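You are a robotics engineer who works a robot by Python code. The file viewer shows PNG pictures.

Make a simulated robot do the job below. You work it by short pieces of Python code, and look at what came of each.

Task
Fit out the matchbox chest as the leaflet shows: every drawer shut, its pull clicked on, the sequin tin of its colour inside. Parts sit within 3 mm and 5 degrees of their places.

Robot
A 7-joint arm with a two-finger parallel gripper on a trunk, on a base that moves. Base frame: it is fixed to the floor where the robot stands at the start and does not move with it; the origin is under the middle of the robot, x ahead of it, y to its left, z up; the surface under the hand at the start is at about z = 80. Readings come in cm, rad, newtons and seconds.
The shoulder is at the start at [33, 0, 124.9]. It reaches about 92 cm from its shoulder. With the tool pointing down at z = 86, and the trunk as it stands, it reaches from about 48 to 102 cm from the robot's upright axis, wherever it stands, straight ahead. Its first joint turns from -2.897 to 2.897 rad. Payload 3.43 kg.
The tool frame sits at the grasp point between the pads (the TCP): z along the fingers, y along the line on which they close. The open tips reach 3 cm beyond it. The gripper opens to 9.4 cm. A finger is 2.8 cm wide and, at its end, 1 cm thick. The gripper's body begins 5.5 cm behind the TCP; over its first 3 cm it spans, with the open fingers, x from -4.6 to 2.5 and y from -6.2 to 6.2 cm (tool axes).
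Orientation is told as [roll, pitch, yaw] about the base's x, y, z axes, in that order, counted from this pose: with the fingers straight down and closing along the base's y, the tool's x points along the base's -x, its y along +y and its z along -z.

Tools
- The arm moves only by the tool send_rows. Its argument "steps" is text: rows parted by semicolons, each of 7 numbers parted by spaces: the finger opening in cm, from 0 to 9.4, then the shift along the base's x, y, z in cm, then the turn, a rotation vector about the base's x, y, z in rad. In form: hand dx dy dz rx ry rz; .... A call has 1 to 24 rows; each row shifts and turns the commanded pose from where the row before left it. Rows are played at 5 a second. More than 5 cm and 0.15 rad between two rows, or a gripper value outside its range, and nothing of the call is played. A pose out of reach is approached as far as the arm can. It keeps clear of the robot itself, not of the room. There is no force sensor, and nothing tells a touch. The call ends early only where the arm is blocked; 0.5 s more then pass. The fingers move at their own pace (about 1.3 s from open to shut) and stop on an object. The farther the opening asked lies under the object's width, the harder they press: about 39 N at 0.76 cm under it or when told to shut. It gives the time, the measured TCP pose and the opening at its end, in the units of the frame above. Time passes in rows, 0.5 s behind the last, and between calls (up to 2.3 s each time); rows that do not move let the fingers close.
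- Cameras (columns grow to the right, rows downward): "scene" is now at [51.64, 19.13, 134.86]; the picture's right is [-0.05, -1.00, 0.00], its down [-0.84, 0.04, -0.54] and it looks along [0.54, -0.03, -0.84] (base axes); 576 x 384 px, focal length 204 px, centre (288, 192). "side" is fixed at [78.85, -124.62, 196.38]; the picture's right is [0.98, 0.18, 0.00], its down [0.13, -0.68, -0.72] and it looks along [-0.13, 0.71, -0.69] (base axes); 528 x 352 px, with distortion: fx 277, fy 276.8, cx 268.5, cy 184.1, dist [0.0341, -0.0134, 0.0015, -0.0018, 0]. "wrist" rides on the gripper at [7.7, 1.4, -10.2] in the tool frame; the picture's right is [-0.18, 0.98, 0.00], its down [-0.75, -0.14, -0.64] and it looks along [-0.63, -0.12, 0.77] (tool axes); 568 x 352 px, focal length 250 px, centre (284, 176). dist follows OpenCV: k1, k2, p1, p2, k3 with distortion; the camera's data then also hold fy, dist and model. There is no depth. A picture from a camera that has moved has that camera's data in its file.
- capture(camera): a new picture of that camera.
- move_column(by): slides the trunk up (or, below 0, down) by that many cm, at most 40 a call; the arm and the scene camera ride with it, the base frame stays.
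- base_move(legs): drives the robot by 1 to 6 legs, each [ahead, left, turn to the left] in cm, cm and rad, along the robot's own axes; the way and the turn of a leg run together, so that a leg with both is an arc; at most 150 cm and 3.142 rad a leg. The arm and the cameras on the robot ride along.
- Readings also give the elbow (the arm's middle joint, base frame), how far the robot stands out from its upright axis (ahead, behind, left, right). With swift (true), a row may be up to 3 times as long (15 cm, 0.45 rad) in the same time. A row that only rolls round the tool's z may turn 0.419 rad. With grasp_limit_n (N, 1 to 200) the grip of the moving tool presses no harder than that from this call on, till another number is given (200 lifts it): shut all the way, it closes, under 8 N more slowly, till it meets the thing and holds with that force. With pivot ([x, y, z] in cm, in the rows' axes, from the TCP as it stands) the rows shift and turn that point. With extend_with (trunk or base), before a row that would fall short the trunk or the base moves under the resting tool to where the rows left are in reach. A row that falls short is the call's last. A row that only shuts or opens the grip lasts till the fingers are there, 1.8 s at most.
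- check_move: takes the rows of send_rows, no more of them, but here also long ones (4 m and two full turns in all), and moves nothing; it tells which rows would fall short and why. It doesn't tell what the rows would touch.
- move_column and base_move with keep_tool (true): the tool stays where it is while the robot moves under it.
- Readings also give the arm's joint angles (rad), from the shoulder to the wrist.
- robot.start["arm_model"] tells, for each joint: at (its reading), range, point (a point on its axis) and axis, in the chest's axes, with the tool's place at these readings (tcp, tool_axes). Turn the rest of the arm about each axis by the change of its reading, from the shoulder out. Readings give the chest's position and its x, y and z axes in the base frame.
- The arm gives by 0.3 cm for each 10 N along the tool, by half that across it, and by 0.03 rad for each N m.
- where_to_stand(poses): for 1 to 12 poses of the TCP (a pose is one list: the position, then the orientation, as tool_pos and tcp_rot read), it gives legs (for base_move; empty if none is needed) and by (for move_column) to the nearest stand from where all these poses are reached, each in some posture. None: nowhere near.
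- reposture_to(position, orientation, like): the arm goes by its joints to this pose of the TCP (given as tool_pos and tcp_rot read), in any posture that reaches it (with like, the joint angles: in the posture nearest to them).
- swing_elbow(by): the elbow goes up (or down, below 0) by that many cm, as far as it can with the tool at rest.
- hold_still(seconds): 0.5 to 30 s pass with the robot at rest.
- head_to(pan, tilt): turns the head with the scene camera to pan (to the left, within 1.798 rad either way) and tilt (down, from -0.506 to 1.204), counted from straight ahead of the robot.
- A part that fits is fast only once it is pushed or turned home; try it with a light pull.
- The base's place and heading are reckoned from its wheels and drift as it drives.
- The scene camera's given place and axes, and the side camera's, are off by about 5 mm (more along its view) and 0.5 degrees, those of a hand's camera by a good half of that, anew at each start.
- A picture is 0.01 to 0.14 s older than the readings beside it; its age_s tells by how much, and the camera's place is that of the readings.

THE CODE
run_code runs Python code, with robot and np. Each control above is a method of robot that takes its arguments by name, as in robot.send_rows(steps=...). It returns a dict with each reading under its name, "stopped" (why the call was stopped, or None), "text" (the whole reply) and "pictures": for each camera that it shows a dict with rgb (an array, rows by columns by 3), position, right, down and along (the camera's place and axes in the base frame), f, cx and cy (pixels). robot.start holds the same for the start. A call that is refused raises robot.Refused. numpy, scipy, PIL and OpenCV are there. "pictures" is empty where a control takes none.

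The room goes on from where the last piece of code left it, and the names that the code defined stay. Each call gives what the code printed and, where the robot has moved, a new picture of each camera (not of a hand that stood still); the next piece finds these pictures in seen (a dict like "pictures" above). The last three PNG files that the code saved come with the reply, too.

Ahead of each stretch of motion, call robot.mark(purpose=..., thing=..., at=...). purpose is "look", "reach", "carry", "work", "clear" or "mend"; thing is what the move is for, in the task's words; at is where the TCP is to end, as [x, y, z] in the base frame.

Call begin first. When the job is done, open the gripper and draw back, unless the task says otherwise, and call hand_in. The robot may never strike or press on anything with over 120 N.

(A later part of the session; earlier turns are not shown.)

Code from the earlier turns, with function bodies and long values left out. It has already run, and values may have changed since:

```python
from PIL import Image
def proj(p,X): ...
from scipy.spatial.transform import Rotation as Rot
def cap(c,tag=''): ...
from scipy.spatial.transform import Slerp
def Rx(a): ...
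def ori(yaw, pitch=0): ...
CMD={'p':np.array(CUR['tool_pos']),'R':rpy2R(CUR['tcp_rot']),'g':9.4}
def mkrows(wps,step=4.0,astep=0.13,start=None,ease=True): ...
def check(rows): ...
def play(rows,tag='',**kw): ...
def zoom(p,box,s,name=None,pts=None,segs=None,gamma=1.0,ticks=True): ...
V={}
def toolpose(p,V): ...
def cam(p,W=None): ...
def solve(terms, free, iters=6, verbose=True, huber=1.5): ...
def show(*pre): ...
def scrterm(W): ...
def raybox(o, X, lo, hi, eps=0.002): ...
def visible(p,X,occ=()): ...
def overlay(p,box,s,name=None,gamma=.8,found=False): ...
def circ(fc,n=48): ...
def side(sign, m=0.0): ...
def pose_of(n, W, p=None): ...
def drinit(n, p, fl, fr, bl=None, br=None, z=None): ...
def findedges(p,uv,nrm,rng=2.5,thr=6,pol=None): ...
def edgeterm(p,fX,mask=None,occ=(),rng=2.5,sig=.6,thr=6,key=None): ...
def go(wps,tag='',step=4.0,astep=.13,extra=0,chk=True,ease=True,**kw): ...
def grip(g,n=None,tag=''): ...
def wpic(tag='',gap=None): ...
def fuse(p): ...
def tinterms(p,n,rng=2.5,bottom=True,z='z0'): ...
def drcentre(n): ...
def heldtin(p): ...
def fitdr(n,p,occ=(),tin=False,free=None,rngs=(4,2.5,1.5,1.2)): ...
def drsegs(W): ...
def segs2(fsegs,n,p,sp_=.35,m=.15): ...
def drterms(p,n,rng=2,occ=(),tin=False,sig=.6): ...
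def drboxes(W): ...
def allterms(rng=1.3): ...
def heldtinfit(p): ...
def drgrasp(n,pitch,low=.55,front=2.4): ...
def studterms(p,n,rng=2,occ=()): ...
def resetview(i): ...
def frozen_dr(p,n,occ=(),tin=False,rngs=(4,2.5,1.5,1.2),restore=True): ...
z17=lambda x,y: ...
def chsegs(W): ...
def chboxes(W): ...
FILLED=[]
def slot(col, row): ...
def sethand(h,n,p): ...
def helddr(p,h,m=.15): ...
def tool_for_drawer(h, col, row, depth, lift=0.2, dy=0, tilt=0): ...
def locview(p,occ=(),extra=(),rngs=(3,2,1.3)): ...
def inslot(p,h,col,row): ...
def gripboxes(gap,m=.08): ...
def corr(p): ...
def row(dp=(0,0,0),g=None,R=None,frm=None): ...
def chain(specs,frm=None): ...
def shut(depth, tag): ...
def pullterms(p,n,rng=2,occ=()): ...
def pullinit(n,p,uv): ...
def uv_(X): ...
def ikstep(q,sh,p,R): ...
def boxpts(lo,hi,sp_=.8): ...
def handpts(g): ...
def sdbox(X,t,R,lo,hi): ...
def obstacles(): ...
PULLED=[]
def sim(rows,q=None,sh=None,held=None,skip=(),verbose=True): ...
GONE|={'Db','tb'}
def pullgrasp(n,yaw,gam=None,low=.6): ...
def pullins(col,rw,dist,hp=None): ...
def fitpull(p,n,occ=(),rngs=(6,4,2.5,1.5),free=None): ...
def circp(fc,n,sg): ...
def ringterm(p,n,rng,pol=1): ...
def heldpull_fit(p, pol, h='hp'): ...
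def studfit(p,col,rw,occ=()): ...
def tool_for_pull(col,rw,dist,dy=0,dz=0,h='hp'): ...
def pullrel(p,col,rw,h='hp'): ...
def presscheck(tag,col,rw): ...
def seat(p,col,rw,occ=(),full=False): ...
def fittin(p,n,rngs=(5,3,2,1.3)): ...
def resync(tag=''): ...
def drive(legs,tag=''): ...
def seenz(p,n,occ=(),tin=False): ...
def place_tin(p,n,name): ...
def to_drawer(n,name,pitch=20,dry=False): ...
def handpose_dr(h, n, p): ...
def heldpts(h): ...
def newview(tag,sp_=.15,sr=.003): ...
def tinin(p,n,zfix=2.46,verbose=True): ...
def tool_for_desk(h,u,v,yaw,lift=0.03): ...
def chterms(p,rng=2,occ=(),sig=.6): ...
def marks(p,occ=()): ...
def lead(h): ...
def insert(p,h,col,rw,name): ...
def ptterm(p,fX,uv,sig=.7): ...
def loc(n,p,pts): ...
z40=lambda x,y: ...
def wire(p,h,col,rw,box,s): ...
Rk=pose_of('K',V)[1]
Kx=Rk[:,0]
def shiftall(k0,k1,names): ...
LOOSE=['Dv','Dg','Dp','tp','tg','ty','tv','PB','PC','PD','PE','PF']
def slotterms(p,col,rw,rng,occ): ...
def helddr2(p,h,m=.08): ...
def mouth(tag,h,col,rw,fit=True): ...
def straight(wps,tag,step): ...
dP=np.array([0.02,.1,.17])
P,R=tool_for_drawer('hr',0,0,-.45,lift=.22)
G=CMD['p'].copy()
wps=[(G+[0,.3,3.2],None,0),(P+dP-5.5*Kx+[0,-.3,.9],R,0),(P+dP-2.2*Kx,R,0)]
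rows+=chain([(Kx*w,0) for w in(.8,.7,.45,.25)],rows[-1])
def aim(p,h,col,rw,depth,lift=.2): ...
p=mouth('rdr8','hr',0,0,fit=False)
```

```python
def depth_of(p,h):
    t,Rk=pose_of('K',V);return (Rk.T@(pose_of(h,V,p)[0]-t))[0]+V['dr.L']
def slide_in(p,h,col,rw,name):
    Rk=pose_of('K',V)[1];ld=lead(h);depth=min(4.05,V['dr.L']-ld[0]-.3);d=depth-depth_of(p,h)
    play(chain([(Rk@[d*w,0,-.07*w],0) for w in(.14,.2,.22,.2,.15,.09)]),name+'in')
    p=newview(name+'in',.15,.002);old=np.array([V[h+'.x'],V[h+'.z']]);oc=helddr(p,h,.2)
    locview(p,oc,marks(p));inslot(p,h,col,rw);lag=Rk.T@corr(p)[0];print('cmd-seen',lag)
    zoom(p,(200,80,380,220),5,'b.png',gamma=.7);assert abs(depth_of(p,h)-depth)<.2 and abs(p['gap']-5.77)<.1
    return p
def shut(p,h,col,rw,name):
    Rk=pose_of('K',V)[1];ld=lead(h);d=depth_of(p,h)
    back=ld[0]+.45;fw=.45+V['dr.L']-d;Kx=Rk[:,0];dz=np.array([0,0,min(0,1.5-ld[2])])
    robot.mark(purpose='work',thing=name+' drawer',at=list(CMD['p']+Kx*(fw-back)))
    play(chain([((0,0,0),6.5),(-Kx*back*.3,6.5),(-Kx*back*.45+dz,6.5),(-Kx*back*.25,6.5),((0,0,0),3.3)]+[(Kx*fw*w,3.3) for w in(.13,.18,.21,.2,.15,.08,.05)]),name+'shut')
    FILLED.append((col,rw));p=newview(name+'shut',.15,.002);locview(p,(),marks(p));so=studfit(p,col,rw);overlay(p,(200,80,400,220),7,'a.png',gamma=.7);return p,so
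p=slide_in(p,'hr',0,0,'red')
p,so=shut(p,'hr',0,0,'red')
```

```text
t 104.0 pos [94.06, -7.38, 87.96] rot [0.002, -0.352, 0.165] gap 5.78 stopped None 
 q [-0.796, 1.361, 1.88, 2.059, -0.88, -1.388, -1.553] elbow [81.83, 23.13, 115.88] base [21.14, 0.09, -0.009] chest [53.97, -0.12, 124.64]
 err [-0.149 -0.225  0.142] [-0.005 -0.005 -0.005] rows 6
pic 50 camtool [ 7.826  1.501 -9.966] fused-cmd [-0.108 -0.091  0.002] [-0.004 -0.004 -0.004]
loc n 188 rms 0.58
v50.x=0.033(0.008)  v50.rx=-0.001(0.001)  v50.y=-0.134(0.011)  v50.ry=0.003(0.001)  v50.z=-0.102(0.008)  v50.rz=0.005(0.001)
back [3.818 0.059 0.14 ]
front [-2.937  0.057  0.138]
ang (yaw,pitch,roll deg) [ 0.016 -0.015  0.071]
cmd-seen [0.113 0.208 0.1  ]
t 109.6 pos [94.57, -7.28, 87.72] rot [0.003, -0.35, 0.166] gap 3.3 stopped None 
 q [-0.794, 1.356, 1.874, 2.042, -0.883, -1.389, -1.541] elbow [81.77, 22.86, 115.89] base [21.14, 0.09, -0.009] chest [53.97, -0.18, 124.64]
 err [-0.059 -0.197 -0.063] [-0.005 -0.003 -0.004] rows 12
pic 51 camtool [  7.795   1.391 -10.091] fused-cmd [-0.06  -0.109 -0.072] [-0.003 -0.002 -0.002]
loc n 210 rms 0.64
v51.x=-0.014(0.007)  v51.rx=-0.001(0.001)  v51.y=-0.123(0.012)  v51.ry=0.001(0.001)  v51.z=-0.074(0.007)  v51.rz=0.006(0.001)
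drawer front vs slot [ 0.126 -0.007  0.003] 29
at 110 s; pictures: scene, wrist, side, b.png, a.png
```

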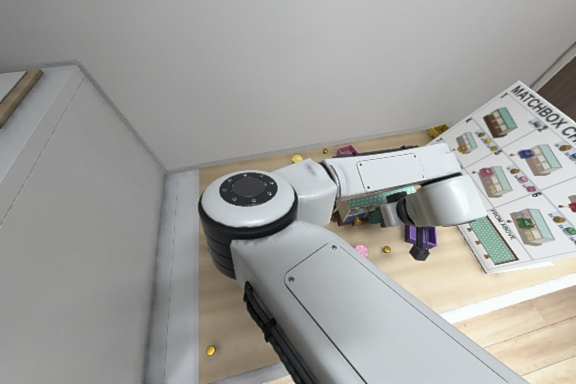

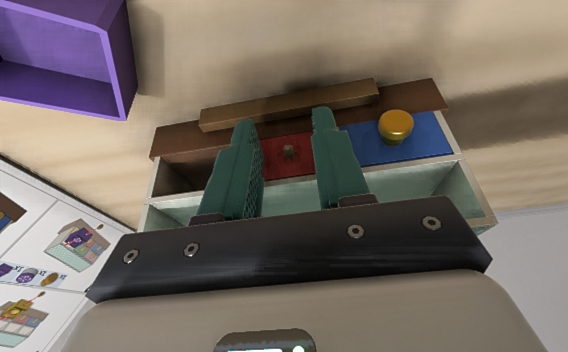

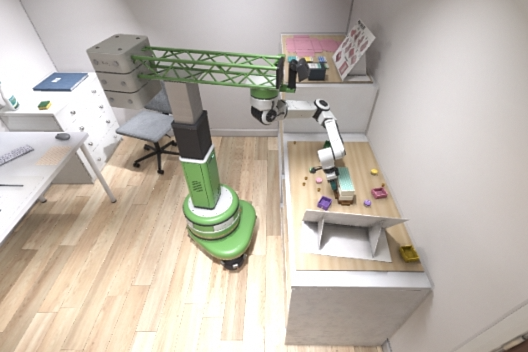

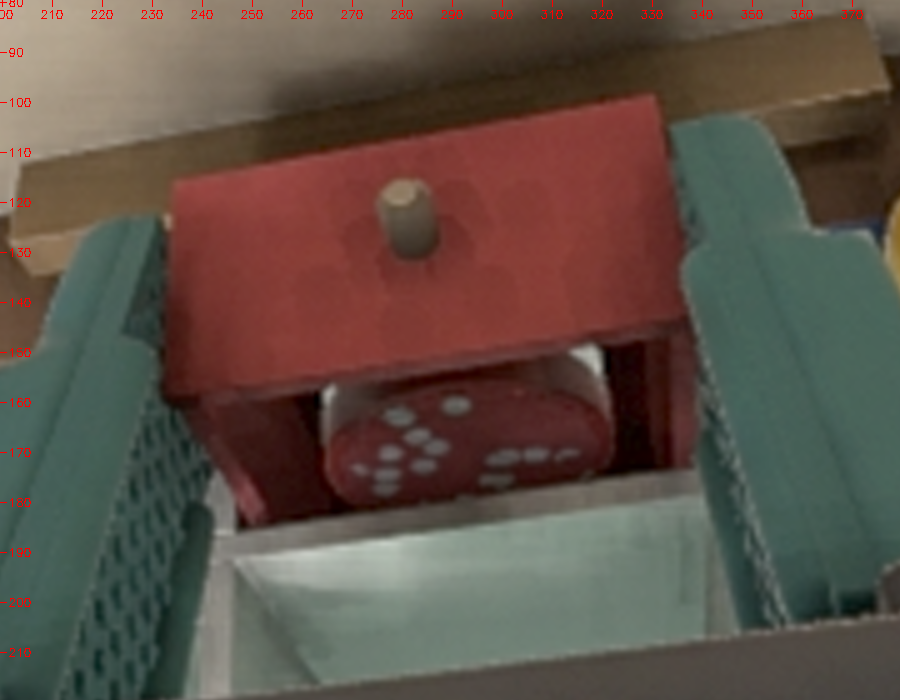

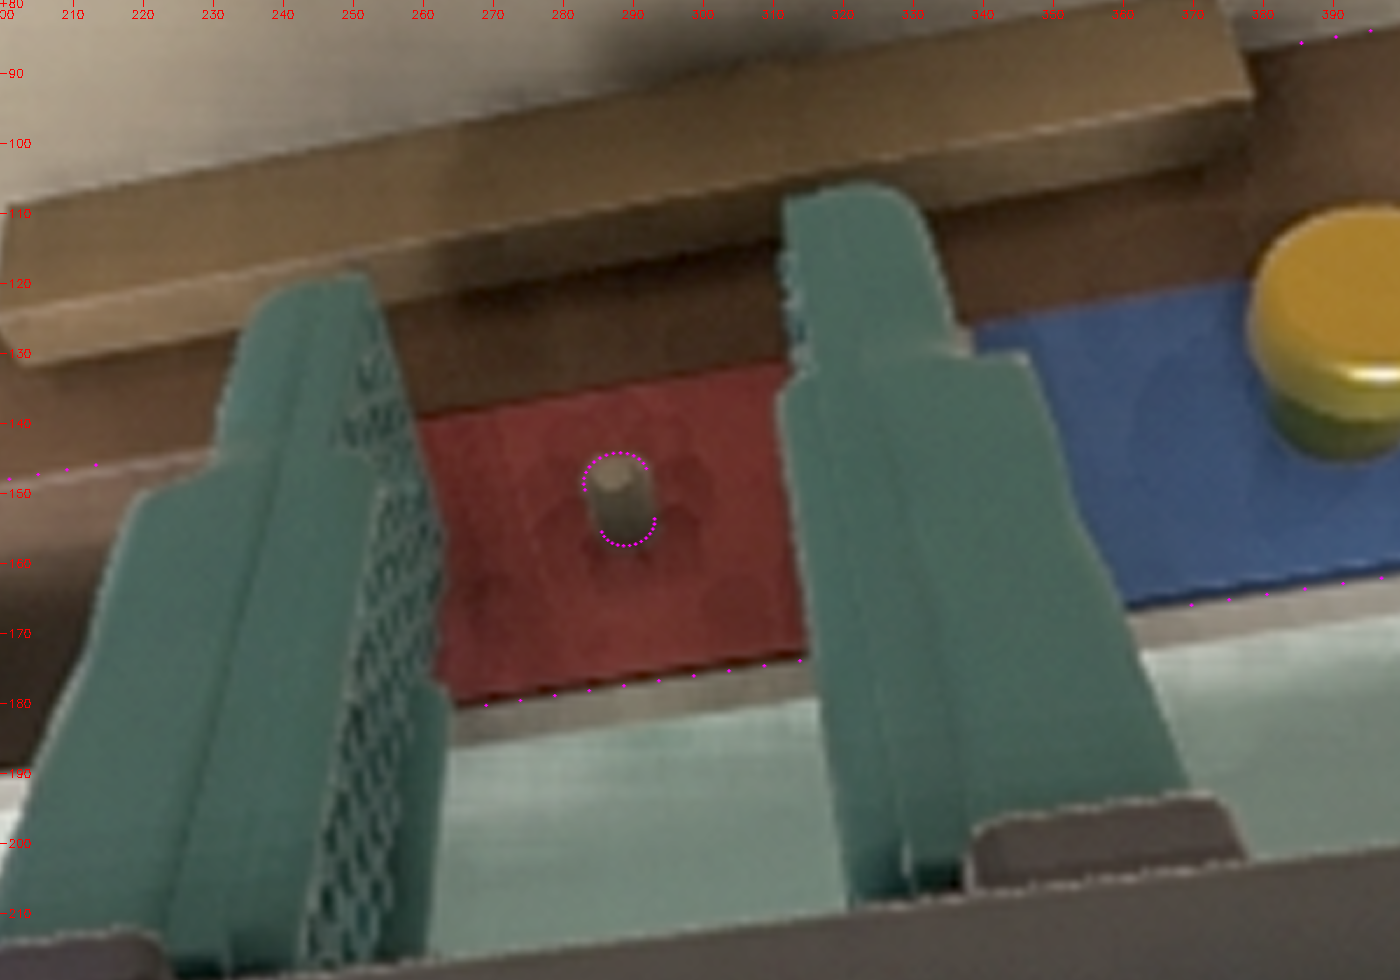

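```python
def anchor(p,k=1.0):
    # move my map so that this view needs no correction
    i='v%d.'%p['id'];d=np.array([V[i+a] for a in'xyz'])*k;rz=V[i+'rz']*k;c=p['fp']
    names=['K']+[n for n in LOOSE if n not in GONE]
    k0=np.array([c[0]+d[0],c[1]+d[1],rz]);k1=np.array([c[0],c[1],0]);shiftall(k0,k1,names);V['K.a']-=rz;V['z0']-=d[2]
    for a,x in zip('xyz',d):V[i+a]-=x
    V[i+'rz']-=rz;show('K.','z0')
anchor(p,.9);Rk=pose_of('K',V)[1];Kx=Rk[:,0];SO={(0,0):so}
def pullplan(n,yaw,col,rw,q=None):
    G,RG=pullgrasp(n,yaw,low=.45);Rm=Slerp([0,1],Rot.from_matrix([CMD['R'],RG]))(.8).as_matrix()
    w1=[(CMD['p']-3.5*Kx+[0,0,1.8],None,3.3),(G+[1,0,7],Rm,3.3),(G+[0,0,2.5],RG,3.3),(G,RG,3.3)]
    r1=mkrows(w1,3.5);q=sim(r1,skip=[n]);I,RI=pullins(col,rw,3.5);Rm=Slerp([0,1],Rot.from_matrix([RG,RI]))(.5).as_matrix()
    r2=mkrows([(G+[0,0,3],None,1.7),((G+I)/2+[0,0,4.5]-2*Kx,Rm,1.7),(I,RI,1.7)],3.5,start=r1[-1]);sim(r2,q,skip=[n]);return w1
for n,yaw in[('PB',35),('PB',55),('PC',35),('PD',100),('PD',-80)]:print(n,yaw);pullplan(n,yaw,0,0)
```

```text
K.x=96.879(0.011)  K.y=-6.831(0.011)  K.a=0.166(0.002)
z0=80.905(0.048)
PB 35
ik err 0.0000 q end [-1.24  1.14  2.02  1.7  -1.8  -1.53 -1.11] min margin [1.61 0.8  0.54 0.4  1.05 0.47 1.39] elbow [ 68.  30. 108.]
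   fingers/desk 0.5@12, fingers/PC 1.2@12, fingers/chest 1.8@0, fingers/tp 2.1@12, body/tg 2.2@12, body/tp 2.2@12, fingers/tg 2.3@12, body/chest 2.5@11, fingers/pull10 2.7@0 | rows 13
ik err 0.0001 q end [-0.71  1.29  2.1   2.33 -0.26 -1.69 -1.94] min margin [1.61 0.81 0.46 0.19 1.04 0.31 1.07] elbow [ 83.  20. 113.]
   fingers/PD 1.7@12, fingers/desk 2.5@14, body/chest 2.5@0, fingers/PC 2.8@0, fingers/tp 3.3@11, fingers/Dv 3.9@14 | rows 15
PB 55
ik err 0.0000 q end [-1.44  1.08  2.02  1.78 -1.77 -1.42 -1.32] min margin [1.42 0.8  0.54 0.39 1.08 0.54 1.37] elbow [ 61.  31. 106.]
   fingers/desk 0.5@13, fingers/PC 1.7@13, fingers/chest 1.9@0, fingers/tp 2.1@13, body/tg 2.2@13, fingers/pull10 2.7@0, fingers/tg 3.0@13, body/tp 3.9@13 | rows 14
ik err 0.0000 q end [-0.71  1.29  2.1   2.34 -0.26 -1.69 -1.93] min margin [1.42 0.86 0.46 0.18 1.07 0.31 1.07] elbow [ 83.  20. 112.]
   fingers/PD 1.7@13, fingers/desk 2.5@15, fingers/PC 3.1@0, fingers/tp 3.3@12, fingers/Dv 3.9@15 | rows 16
PC 35
ik err 0.0000 q end [-1.18  1.08  2.    1.76 -1.75 -1.5  -1.25] min margin [1.69 0.8  0.56 0.4  1.09 0.5  1.38] elbow [ 69.  28. 106.]
   fingers/desk 0.5@12, fingers/PB 0.7@12, fingers/chest 1.8@0, body/tp 2.2@12, fingers/pull10 2.7@0, body/tg 3.1@12, wrist/chest 3.3@12, body/pull10 3.4@12, fingers/tp 3.5@12 | rows 13
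ik err 0.0000 q end [-0.69  1.31  2.11  2.33 -0.27 -1.69 -1.96] min margin [1.68 0.83 0.45 0.2  1.08 0.32 1.04] elbow [ 83.  20. 113.]
   fingers/PD 1.6@12, fingers/desk 2.5@14, fingers/PB 2.7@0, fingers/tp 3.8@13, fingers/Dv 3.9@14 | rows 15
PD 100
ik err 0.0000 q end [-1.59  0.78  1.94  1.93 -1.38 -1.13 -2.08] min margin [1.27 0.8  0.63 0.4  1.48 0.54 0.85] elbow [57. 25. 97.]
   fingers/desk 0.5@17, fingers/chest 2.1@0, body/pull10 2.1@17, body/tp 2.2@17, body/PB 2.3@17, fingers/tp 2.5@17, fingers/pull10 2.7@0, body/chest 2.9@14, body/PC 4.0@17 | rows 18
ik err 0.0000 q end [-0.69  1.31  2.11  2.33 -0.27 -1.69 -1.96] min margin [1.29 0.85 0.45 0.2  1.47 0.32 0.84] elbow [ 83.  20. 113.]
   fingers/desk 2.5@18, body/pull10 2.8@0, body/chest 3.5@3, fingers/Dv 3.9@18, fingers/tp 4.0@18 | rows 19
PD -80
ik err 0.0000 q end [-0.21  1.42  2.15  1.58 -1.44 -1.79 -0.06] min margin [2.06 0.63 0.42 0.41 1.35 0.2  1.41] elbow [ 90.   4. 117.]
   fingers/desk 0.4@17, body/Dv 1.0@17, fingers/chest 2.1@0, fingers/Dv 2.2@17, fingers/pull10 2.6@0, body/chest 2.8@14, fingers/tp 3.4@17 | rows 18
ik err 0.0000 q end [-0.73  1.27  2.09  2.34 -0.25 -1.7  -1.9 ] min margin [2.13 0.64 0.44 0.22 1.39 0.19 1.11] elbow [ 82.  21. 112.]
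   fingers/desk 2.5@17, body/Dv 3.4@0, body/chest 3.5@2, fingers/Dv 3.9@17, fingers/tp 4.0@17 | rows 18
at 110 s; pictures: none, as the robot has not moved
```

```python
def reach_pull(n,yaw,col,rw,name,w1=None):
    w1=w1 or pullplan(n,yaw,col,rw)
    robot.mark(purpose='reach',thing='pull for the %s drawer'%name,at=list(w1[-1][0]))
    go(w1,name+'pull1',step=3.5);return look_pull(n,name)
def look_pull(n,name):
    p=wpic(name+'pull1');old=np.array([V[n+'.x'],V[n+'.y']])
    for rng in(6,4,2.5,1.3):T=ringterm(p,n,rng);solve(T,[n+'.x',n+'.y'],iters=3,verbose=False)
    r=T[0](V);print(n,len(r),np.sqrt((r**2).mean()).round(2),old,'->',V[n+'.x'],V[n+'.y']);sethand('hp',n,p);show('hp.')
    overlay(p,(230,100,350,200),8,'a.png',gamma=.8);return p
p=reach_pull('PB',50,0,0,'red')
```

```text
ik err 0.0000 q end [-1.39  1.1   2.02  1.76 -1.78 -1.45 -1.27] min margin [1.47 0.8  0.54 0.39 1.07 0.54 1.38] elbow [ 63.  31. 106.]
   fingers/desk 0.5@12, fingers/PC 1.5@12, fingers/chest 2.0@0, fingers/tp 2.0@12, body/tg 2.2@12, fingers/pull10 2.7@0, fingers/tg 2.8@12, body/tp 3.3@12, fingers/PD 4.0@1 | rows 13
ik err 0.0001 q end [-0.71  1.29  2.1   2.33 -0.26 -1.69 -1.93] min margin [1.47 0.84 0.46 0.19 1.06 0.31 1.07] elbow [ 83.  20. 113.]
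   fingers/PD 1.7@12, fingers/desk 2.5@14, fingers/PC 3.1@0, fingers/tp 3.3@11, fingers/Dv 3.9@14 | rows 15
t 112.6 pos [80.04, 1.07, 84.35] rot [-0.002, 0.789, 0.871] gap 3.3 stopped None 
 q [-1.393, 1.093, 2.032, 1.751, -1.778, -1.44, -1.258] elbow [63.12, 30.8, 106.65] base [21.14, 0.09, -0.009] chest [54.02, -0.16, 125.03]
 err [-0.057 -0.317 -0.117] [-0.004  0.001 -0.   ] rows 13
pic 52 camtool [  7.596   1.602 -10.151] fused-cmd [-0.061 -0.116 -0.078] [-0.003  0.003 -0.001]
PB 50 0.45 [79.37  0.52] -> 79.16631174578374 0.28799024104807436
hp.x=-1.551(0.007)  hp.y=0.033(0.014)  hp.z=3.383(0.008)  hp.a=-1.037(0.000)  hp.b=-0.475(0.000)  hp.c=0.658(0.000)
at 113 s; pictures: scene, wrist, side, a.png
```

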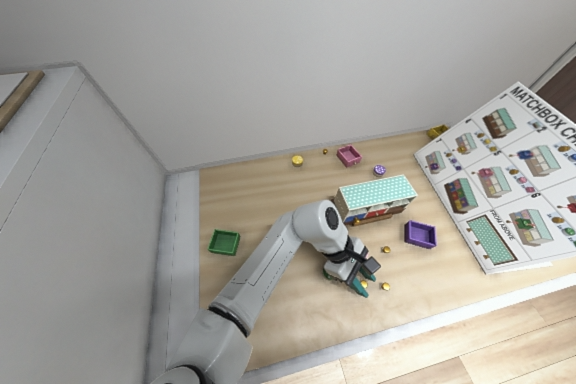

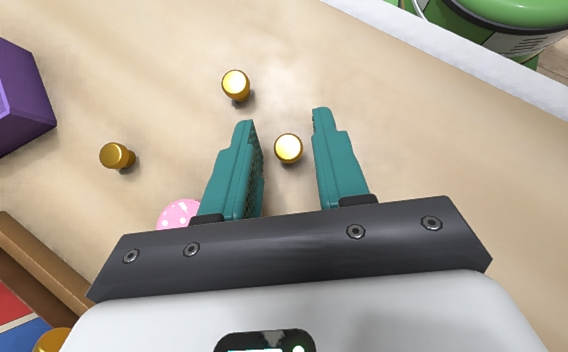

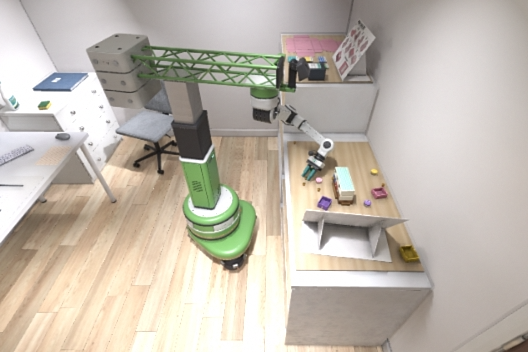

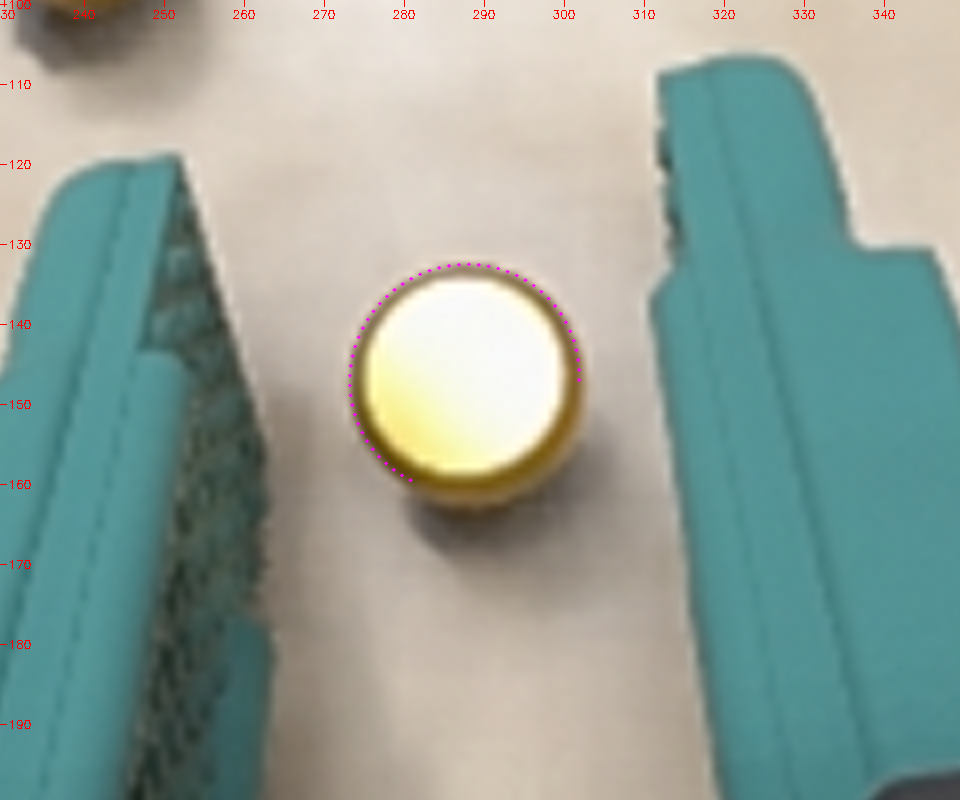

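```python
def carry_pull(n,col,rw,name,mid=None,dP=np.array([0.03,.1,.05])):
    grip(0,30);p=wpic(name+'pull2');GONE.add(n);heldpull_fit(p,1);overlay(p,(255,120,325,180),10,'b.png',gamma=.8)
    assert abs(p['gap']-1.6)<.12
    G=CMD['p'].copy();I,RI=tool_for_pull(col,rw,1.15,dy=SO[(col,rw)][1]);I=I+dP;Rm=Slerp([0,1],Rot.from_matrix([CMD['R'],RI]))(.5).as_matrix()
    wps=[(G+[0,0,3],None,0)]+(mid or [((G+I)/2+[0,0,4.5]-3*Kx,Rm,0)])+[(I-2*Kx+[0,0,.2],RI,0)]
    rows=mkrows(wps,3.5);rows+=chain([(Kx*.9+[0,0,-.2],0),(Kx*.7,0),(Kx*.4,0)],rows[-1])
    sim([dict(r,gap=1.7) for r in rows]);c=check(rows);assert c=='every row is in reach',c
    robot.mark(purpose='carry',thing='pull for the %s drawer'%name,at=list(I+1.2*Kx))
    play(rows,name+'pull3');return pull_look(name+'pull3',col,rw)
def pull_look(tag,col,rw):
    p=newview(tag,.15,.002);locview(p,(),marks(p));o=pullrel(p,col,rw);o[1]-=SO[(col,rw)][1];print('cmd-seen',Rk.T@corr(p)[0])
    overlay(p,(170,70,400,230),6.5,'a.png',gamma=.7);return p,o
p,o=carry_pull('PB',0,0,'red')
```

```text
t 114.1 pos [80.02, 1.31, 84.43] rot [-0.001, 0.791, 0.873] gap 1.65 stopped None 
 q [-1.389, 1.093, 2.03, 1.751, -1.78, -1.442, -1.262] elbow [63.39, 31.16, 106.65] base [21.14, 0.09, -0.009] chest [54.02, -0.16, 125.02]
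 err [-0.077 -0.077 -0.037] [-0.005  0.003  0.001] rows 1
pic 53 camtool [  7.709   1.411 -10.096] fused-cmd [-0.045 -0.066 -0.022] [-0.004  0.003  0.   ]
21 0.17
hp.x=-1.533(0.007)  hp.y=0.013(0.015)  hp.z=3.402(0.008)  hp.a=-1.037(0.000)  hp.b=-0.475(0.000)  hp.c=0.658(0.000)
ik err 0.0001 q end [-0.72  1.32  2.08  2.27 -0.29 -1.61 -1.9 ] min margin [1.47 0.84 0.47 0.2  1.06 0.33 1.08] elbow [ 83.  21. 114.]
   fingers/chest 1.5@17, fingers/PD 2.3@12, fingers/plinth 2.7@17, fingers/desk 2.7@15, fingers/PC 3.2@0, fingers/pull10 3.4@17, fingers/tp 3.4@12 | rows 18
t 118.2 pos [92.14, -7.57, 86.85] rot [0.003, -0.777, 0.164] gap 1.65 stopped None 
 q [-0.728, 1.309, 2.066, 2.279, -0.298, -1.623, -1.885] elbow [82.63, 21.21, 113.26] base [21.14, 0.09, -0.009] chest [54.02, -0.14, 124.82]
 err [-0.203 -0.053  0.093] [ 0.001  0.004 -0.   ] rows 18
pic 54 camtool [  7.809   1.403 -10.003] fused-cmd [-0.093 -0.036  0.014] [0.001 0.004 0.   ]
loc n 219 rms 0.73
v54.x=0.017(0.009)  v54.rx=-0.001(0.001)  v54.y=-0.026(0.013)  v54.ry=0.002(0.001)  v54.z=-0.058(0.007)  v54.rz=-0.001(0.001)
pull base vs stud foot [-1.197  0.037 -0.015] axis [-1.     0.001  0.006]
cmd-seen [0.085 0.049 0.044]
at 118 s; pictures: scene, wrist, side, b.png, a.png
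```

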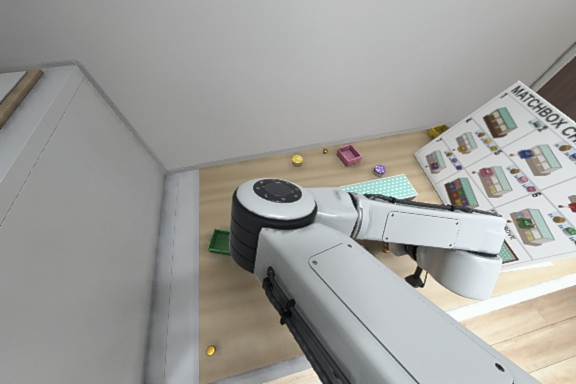

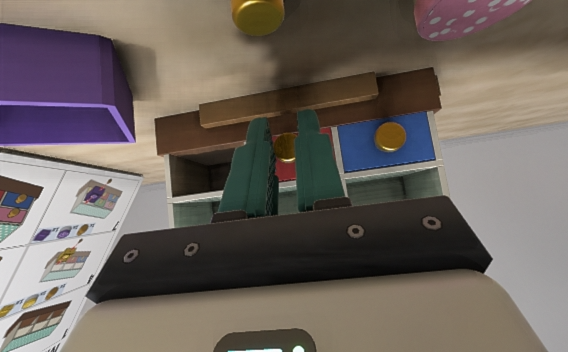

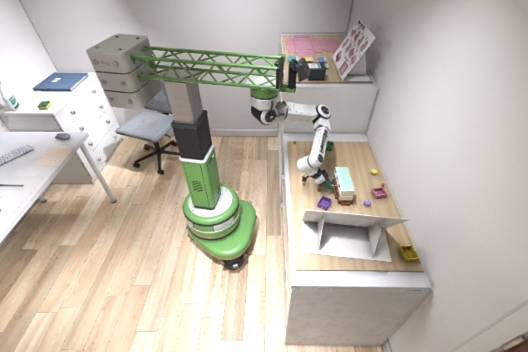

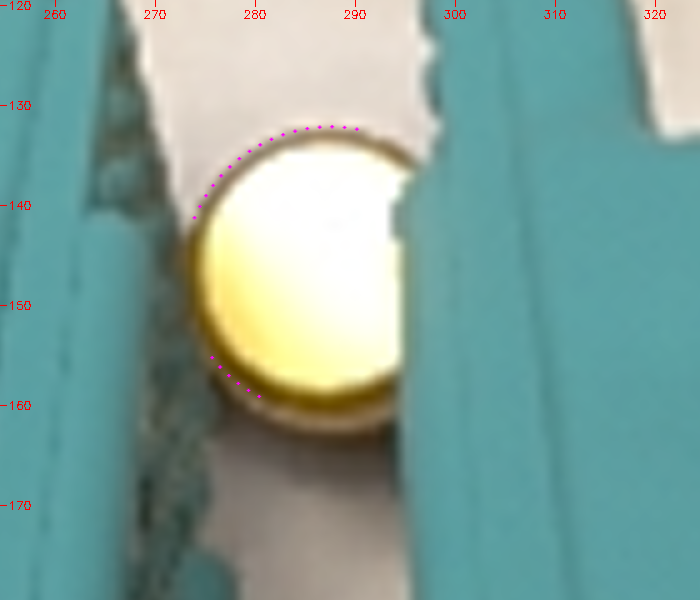

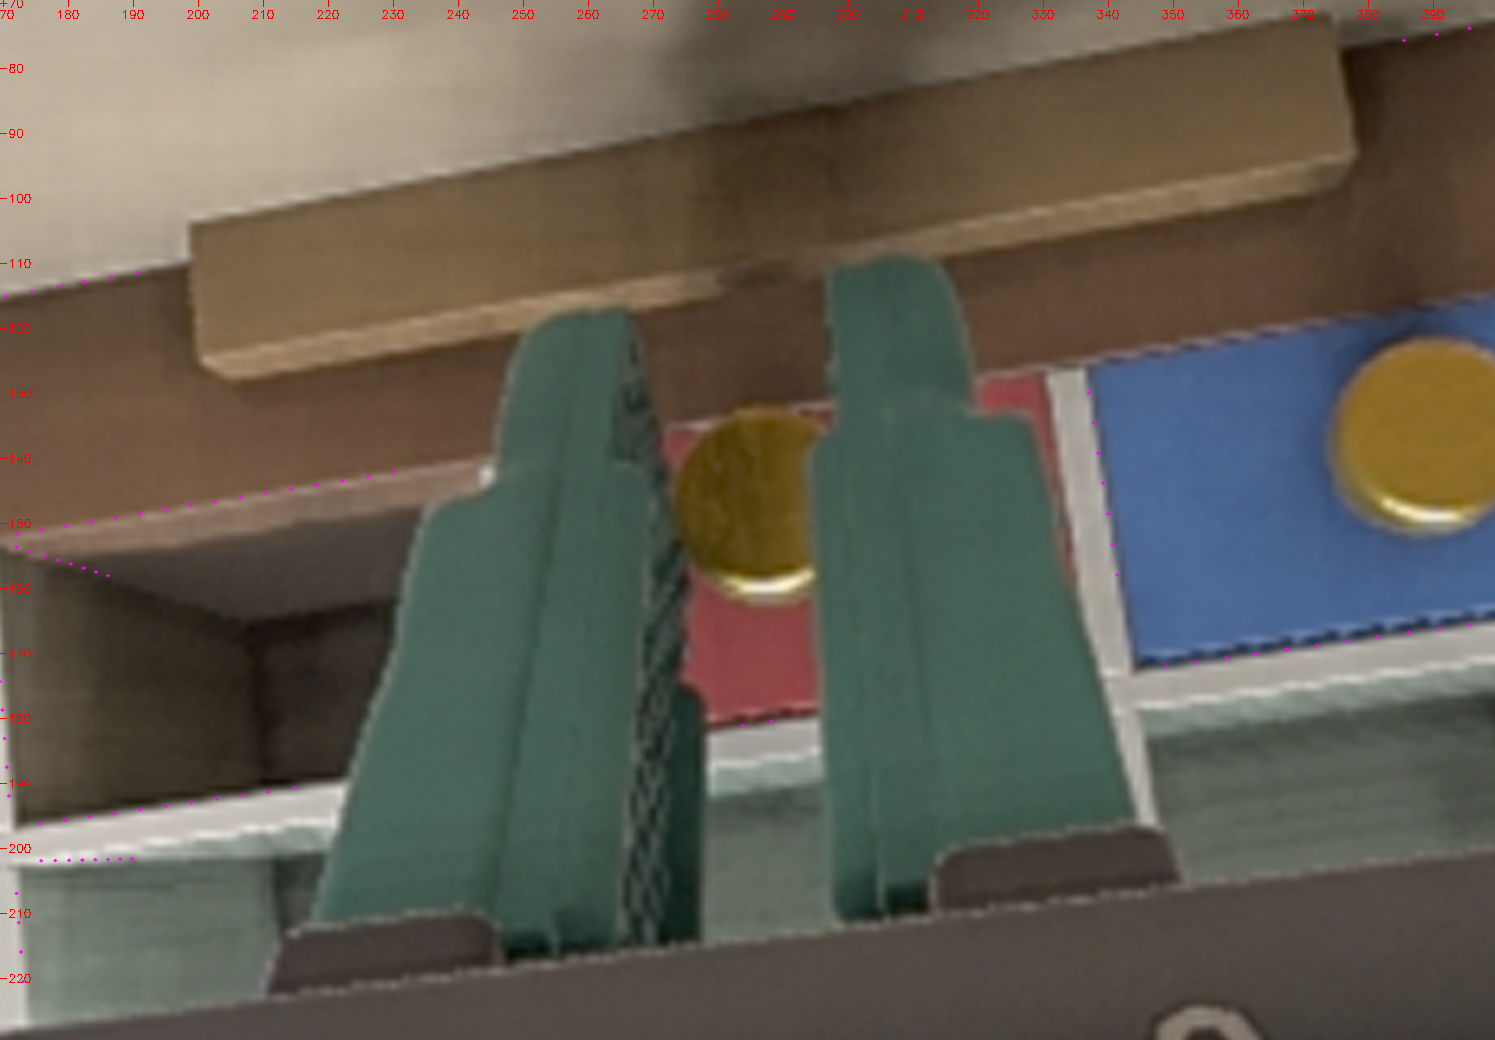

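```python
def press_pull(p,o,col,rw,name,over=.42):
    robot.mark(purpose='work',thing='pull on the %s drawer'%name,at=list(CMD['p']+Rk@[-o[0],0,0]))
    lag0=(Rk.T@corr(p)[0])[0];d=-.4-o[0]
    play(chain([(Rk@[d*.35,-o[1]-.01,.03-o[2]],0),(Rk@[d*.35,0,0],0),(Rk@[d*.3,0,0],0)]),name+'pull4')
    p1,o1=presscheck(name+'pull4',col,rw);lag=(Rk.T@corr(p1)[0])[0]-lag0;assert lag<.17,lag
    d=over-o1[0]-lag
    play(chain([(Rk@[d*.4,0,0],0),(Rk@[d*.35,0,-.04],0),(Rk@[d*.25,0,-.04],0)]),name+'pull5')
    p2,o2=presscheck(name+'pull5',col,rw);lag=(Rk.T@corr(p2)[0])[0]-lag0;print('pressed by',lag);assert o2[0]>-.2
    play(chain([(Rk@[-lag,0,.08],0),(Rk@[-.35,0,0],0),(Rk@[-.25,0,0],0)]),name+'pull6')
    p3,o3=presscheck(name+'pull6',col,rw)
    Image.fromarray(np.hstack([zoom(x,(235,100,355,200),6.5,gamma=.7) for x in(p2,p3)])).save('a.png');return o2,o3
o2,o3=press_pull(p,o,0,0,'red')
```

```text
t 119.1 pos [93.07, -7.58, 86.74] rot [0.003, -0.777, 0.166] gap 1.65 stopped None 
 q [-0.731, 1.314, 2.056, 2.26, -0.307, -1.602, -1.871] elbow [82.59, 21.07, 113.71] base [21.14, 0.09, -0.009] chest [54.02, -0.13, 124.83]
 err [-0.068 -0.141 -0.062] [0.001 0.004 0.002] rows 3
pic 55 camtool [  7.716   1.501 -10.192] fused-cmd [-0.049 -0.057 -0.019] [0.002 0.005 0.002]
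loc n 157 rms 0.62
v55.x=0.035(0.010)  v55.rx=-0.000(0.001)  v55.y=0.053(0.016)  v55.ry=-0.004(0.002)  v55.z=-0.025(0.011)  v55.rz=-0.003(0.002)
pull base vs stud foot [-0.361 -0.002  0.036] axis [-1.     0.001  0.001]
cmd - seen (chest axes) [0.054 0.033 0.056]
t 120.0 pos [93.36, -7.62, 86.85] rot [0.003, -0.773, 0.165] gap 1.65 stopped None 
 q [-0.733, 1.314, 2.049, 2.25, -0.316, -1.595, -1.862] elbow [82.65, 21.21, 113.86] base [21.12, 0.1, -0.009] chest [53.96, -0.09, 124.78]
 err [-0.58  -0.315  0.128] [0.001 0.008 0.001] rows 3
pic 56 camtool [  7.779   1.419 -10.07 ] fused-cmd [-0.584 -0.252  0.072] [0.001 0.009 0.002]
loc n 161 rms 0.66
v56.x=0.033(0.009)  v56.rx=0.001(0.001)  v56.y=0.092(0.015)  v56.ry=-0.005(0.002)  v56.z=-0.009(0.010)  v56.rz=-0.001(0.002)
pull base vs stud foot [-0.069 -0.028  0.065] axis [-1.    -0.001  0.004]
cmd - seen (chest axes) [ 0.57   0.067 -0.063]
pressed by 0.484595543305587
t 120.9 pos [92.9, -7.53, 86.79] rot [0.0, -0.784, 0.167] gap 1.65 stopped None 
 q [-0.728, 1.311, 2.065, 2.264, -0.295, -1.611, -1.881] elbow [83.06, 20.98, 113.45] base [21.15, 0.09, -0.009] chest [53.96, -0.15, 125.05]
 err [ 0.03  -0.046 -0.012] [ 0.001 -0.003  0.001] rows 3
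pic 57 camtool [  7.802   1.398 -10.139] fused-cmd [-0.009 -0.029 -0.008] [ 0.001 -0.002  0.001]
loc n 158 rms 0.66
v57.x=0.010(0.010)  v57.rx=0.000(0.001)  v57.y=-0.014(0.017)  v57.ry=-0.004(0.002)  v57.z=-0.054(0.012)  v57.rz=-0.002(0.002)
pull base vs stud foot [-0.587 -0.03   0.048] axis [-1.     0.001 -0.006]
cmd - seen (chest axes) [0.016 0.061 0.067]
at 121 s; pictures: scene, wrist, side, a.png
```

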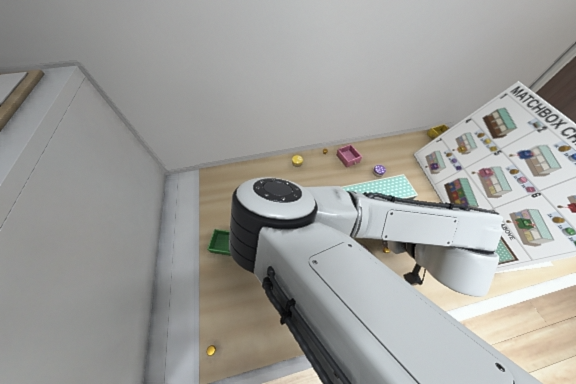

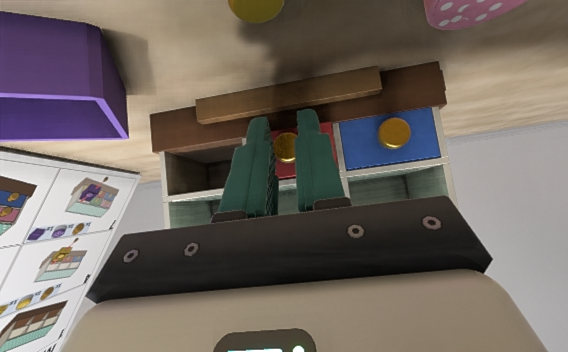

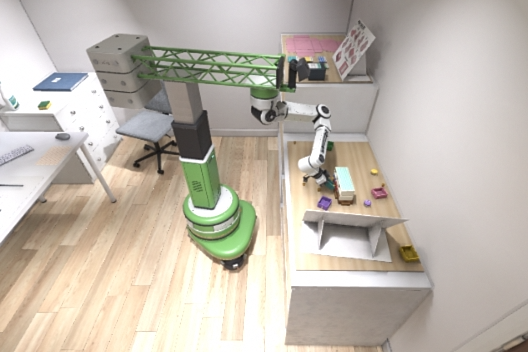

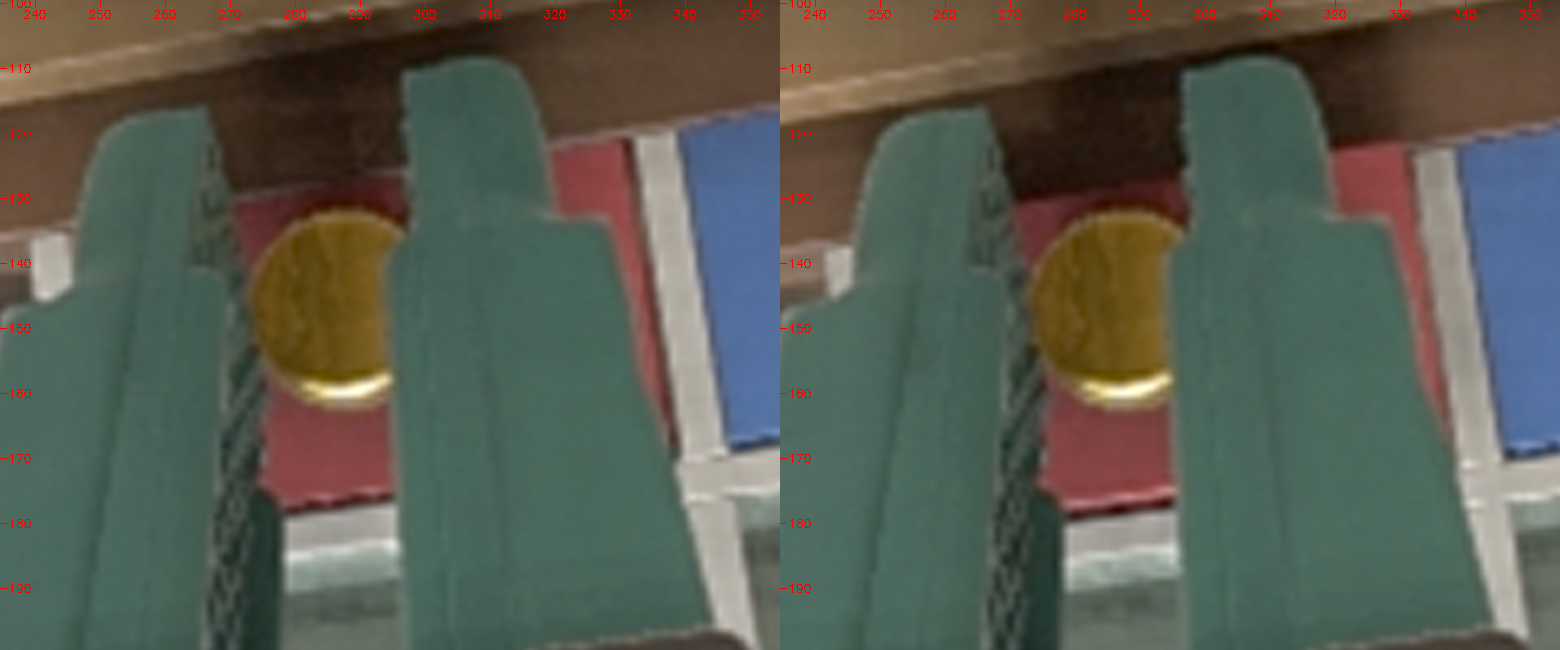

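```python
def finish_pull(o2,o3,col,rw,name,away):
    d=o2[0]-o3[0]+.1
    play(chain([(Rk@[d*.55,0,0],0),(Rk@[d*.45,0,0],0)]),name+'pull7')
    p0=CMD['p'].copy();wps=[(p0+Rk@[-1.8,0,.6],None,3.2)]+away(p0)
    robot.mark(purpose='clear',thing='pull on the %s drawer'%name,at=list(wps[-1][0]))
    grip(2.8);PULLED.append((col,rw));sim(mkrows(wps,3))
    go(wps,name+'pull8',step=3)
    p=newview(name+'pull8',.15,.002);locview(p,(),marks(p));seat(p,col,rw);return p
p=finish_pull(o2,o3,0,0,'red',lambda p0:[(p0+Rk@[-3,2,8],ori(10,22),5),(p0+Rk@[0,5,14],ori(10,12),5)])
seat(p,1,0);overlay(p,(100,20,400,220),5,'a.png',gamma=.7)
ps=cap('side');pc=cap('scene');zoom(ps,(370,205,435,280),14,'b.png',gamma=.8);zoom(pc,(400,100,480,165),14,'c.png',gamma=.8);None
```

```text
t 121.6 pos [93.43, -7.52, 86.76] rot [0.001, -0.779, 0.165] gap 1.65 stopped None 
 q [-0.731, 1.314, 2.058, 2.253, -0.302, -1.593, -1.873] elbow [82.52, 20.89, 114.15] base [21.13, 0.09, -0.009] chest [53.94, -0.15, 125.05]
 err [-0.05  -0.138 -0.042] [ 0.     0.002 -0.001] rows 2
t 122.4 pos [93.47, -7.49, 86.72] rot [0.001, -0.779, 0.165] gap 2.82 stopped None 
 q [-0.733, 1.314, 2.059, 2.251, -0.302, -1.592, -1.871] elbow [82.68, 21.25, 113.55] base [21.14, 0.09, -0.009] chest [53.95, -0.15, 125.05]
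 err [-0.01  -0.108 -0.082] [ 0.     0.002 -0.001] rows 1
ik err 0.0001 q end [-0.96  1.56  1.65  2.13 -1.31 -1.46 -1.37] min margin [1.9  0.6  0.5  0.25 1.55 0.37 1.12] elbow [ 78.  28. 124.]
   fingers/pull00 0.7@0, fingers/chest 2.0@0, fingers/pull10 2.6@1, fingers/desk 3.2@0, fingers/plinth 3.4@0, fingers/PD 4.0@0 | rows 8
t 124.5 pos [92.58, -2.54, 100.72] rot [-0.002, -0.21, 0.173] gap 4.98 stopped None 
 q [-0.974, 1.443, 1.569, 2.145, -1.262, -1.59, -1.335] elbow [77.94, 28.35, 120.09] base [21.14, 0.09, -0.009] chest [54.08, -0.29, 124.82]
 err [-0.073 -0.089 -0.082] [-0.002 -0.001 -0.002] rows 8
pic 58 camtool [ 7.75   1.506 -9.988] fused-cmd [-0.052 -0.04  -0.088] [-0.001  0.     0.   ]
loc n 403 rms 0.35
v58.x=0.029(0.018)  v58.rx=-0.000(0.001)  v58.y=0.021(0.020)  v58.ry=0.001(0.001)  v58.z=0.078(0.018)  v58.rz=-0.001(0.001)
pull foot vs seat [ 0.032 -0.066  0.   ] 45 0.49
pull foot vs seat [-0.037 -0.026  0.   ] 45 0.37
at 124 s; pictures: scene, wrist, side, a.png, b.png, c.png
```

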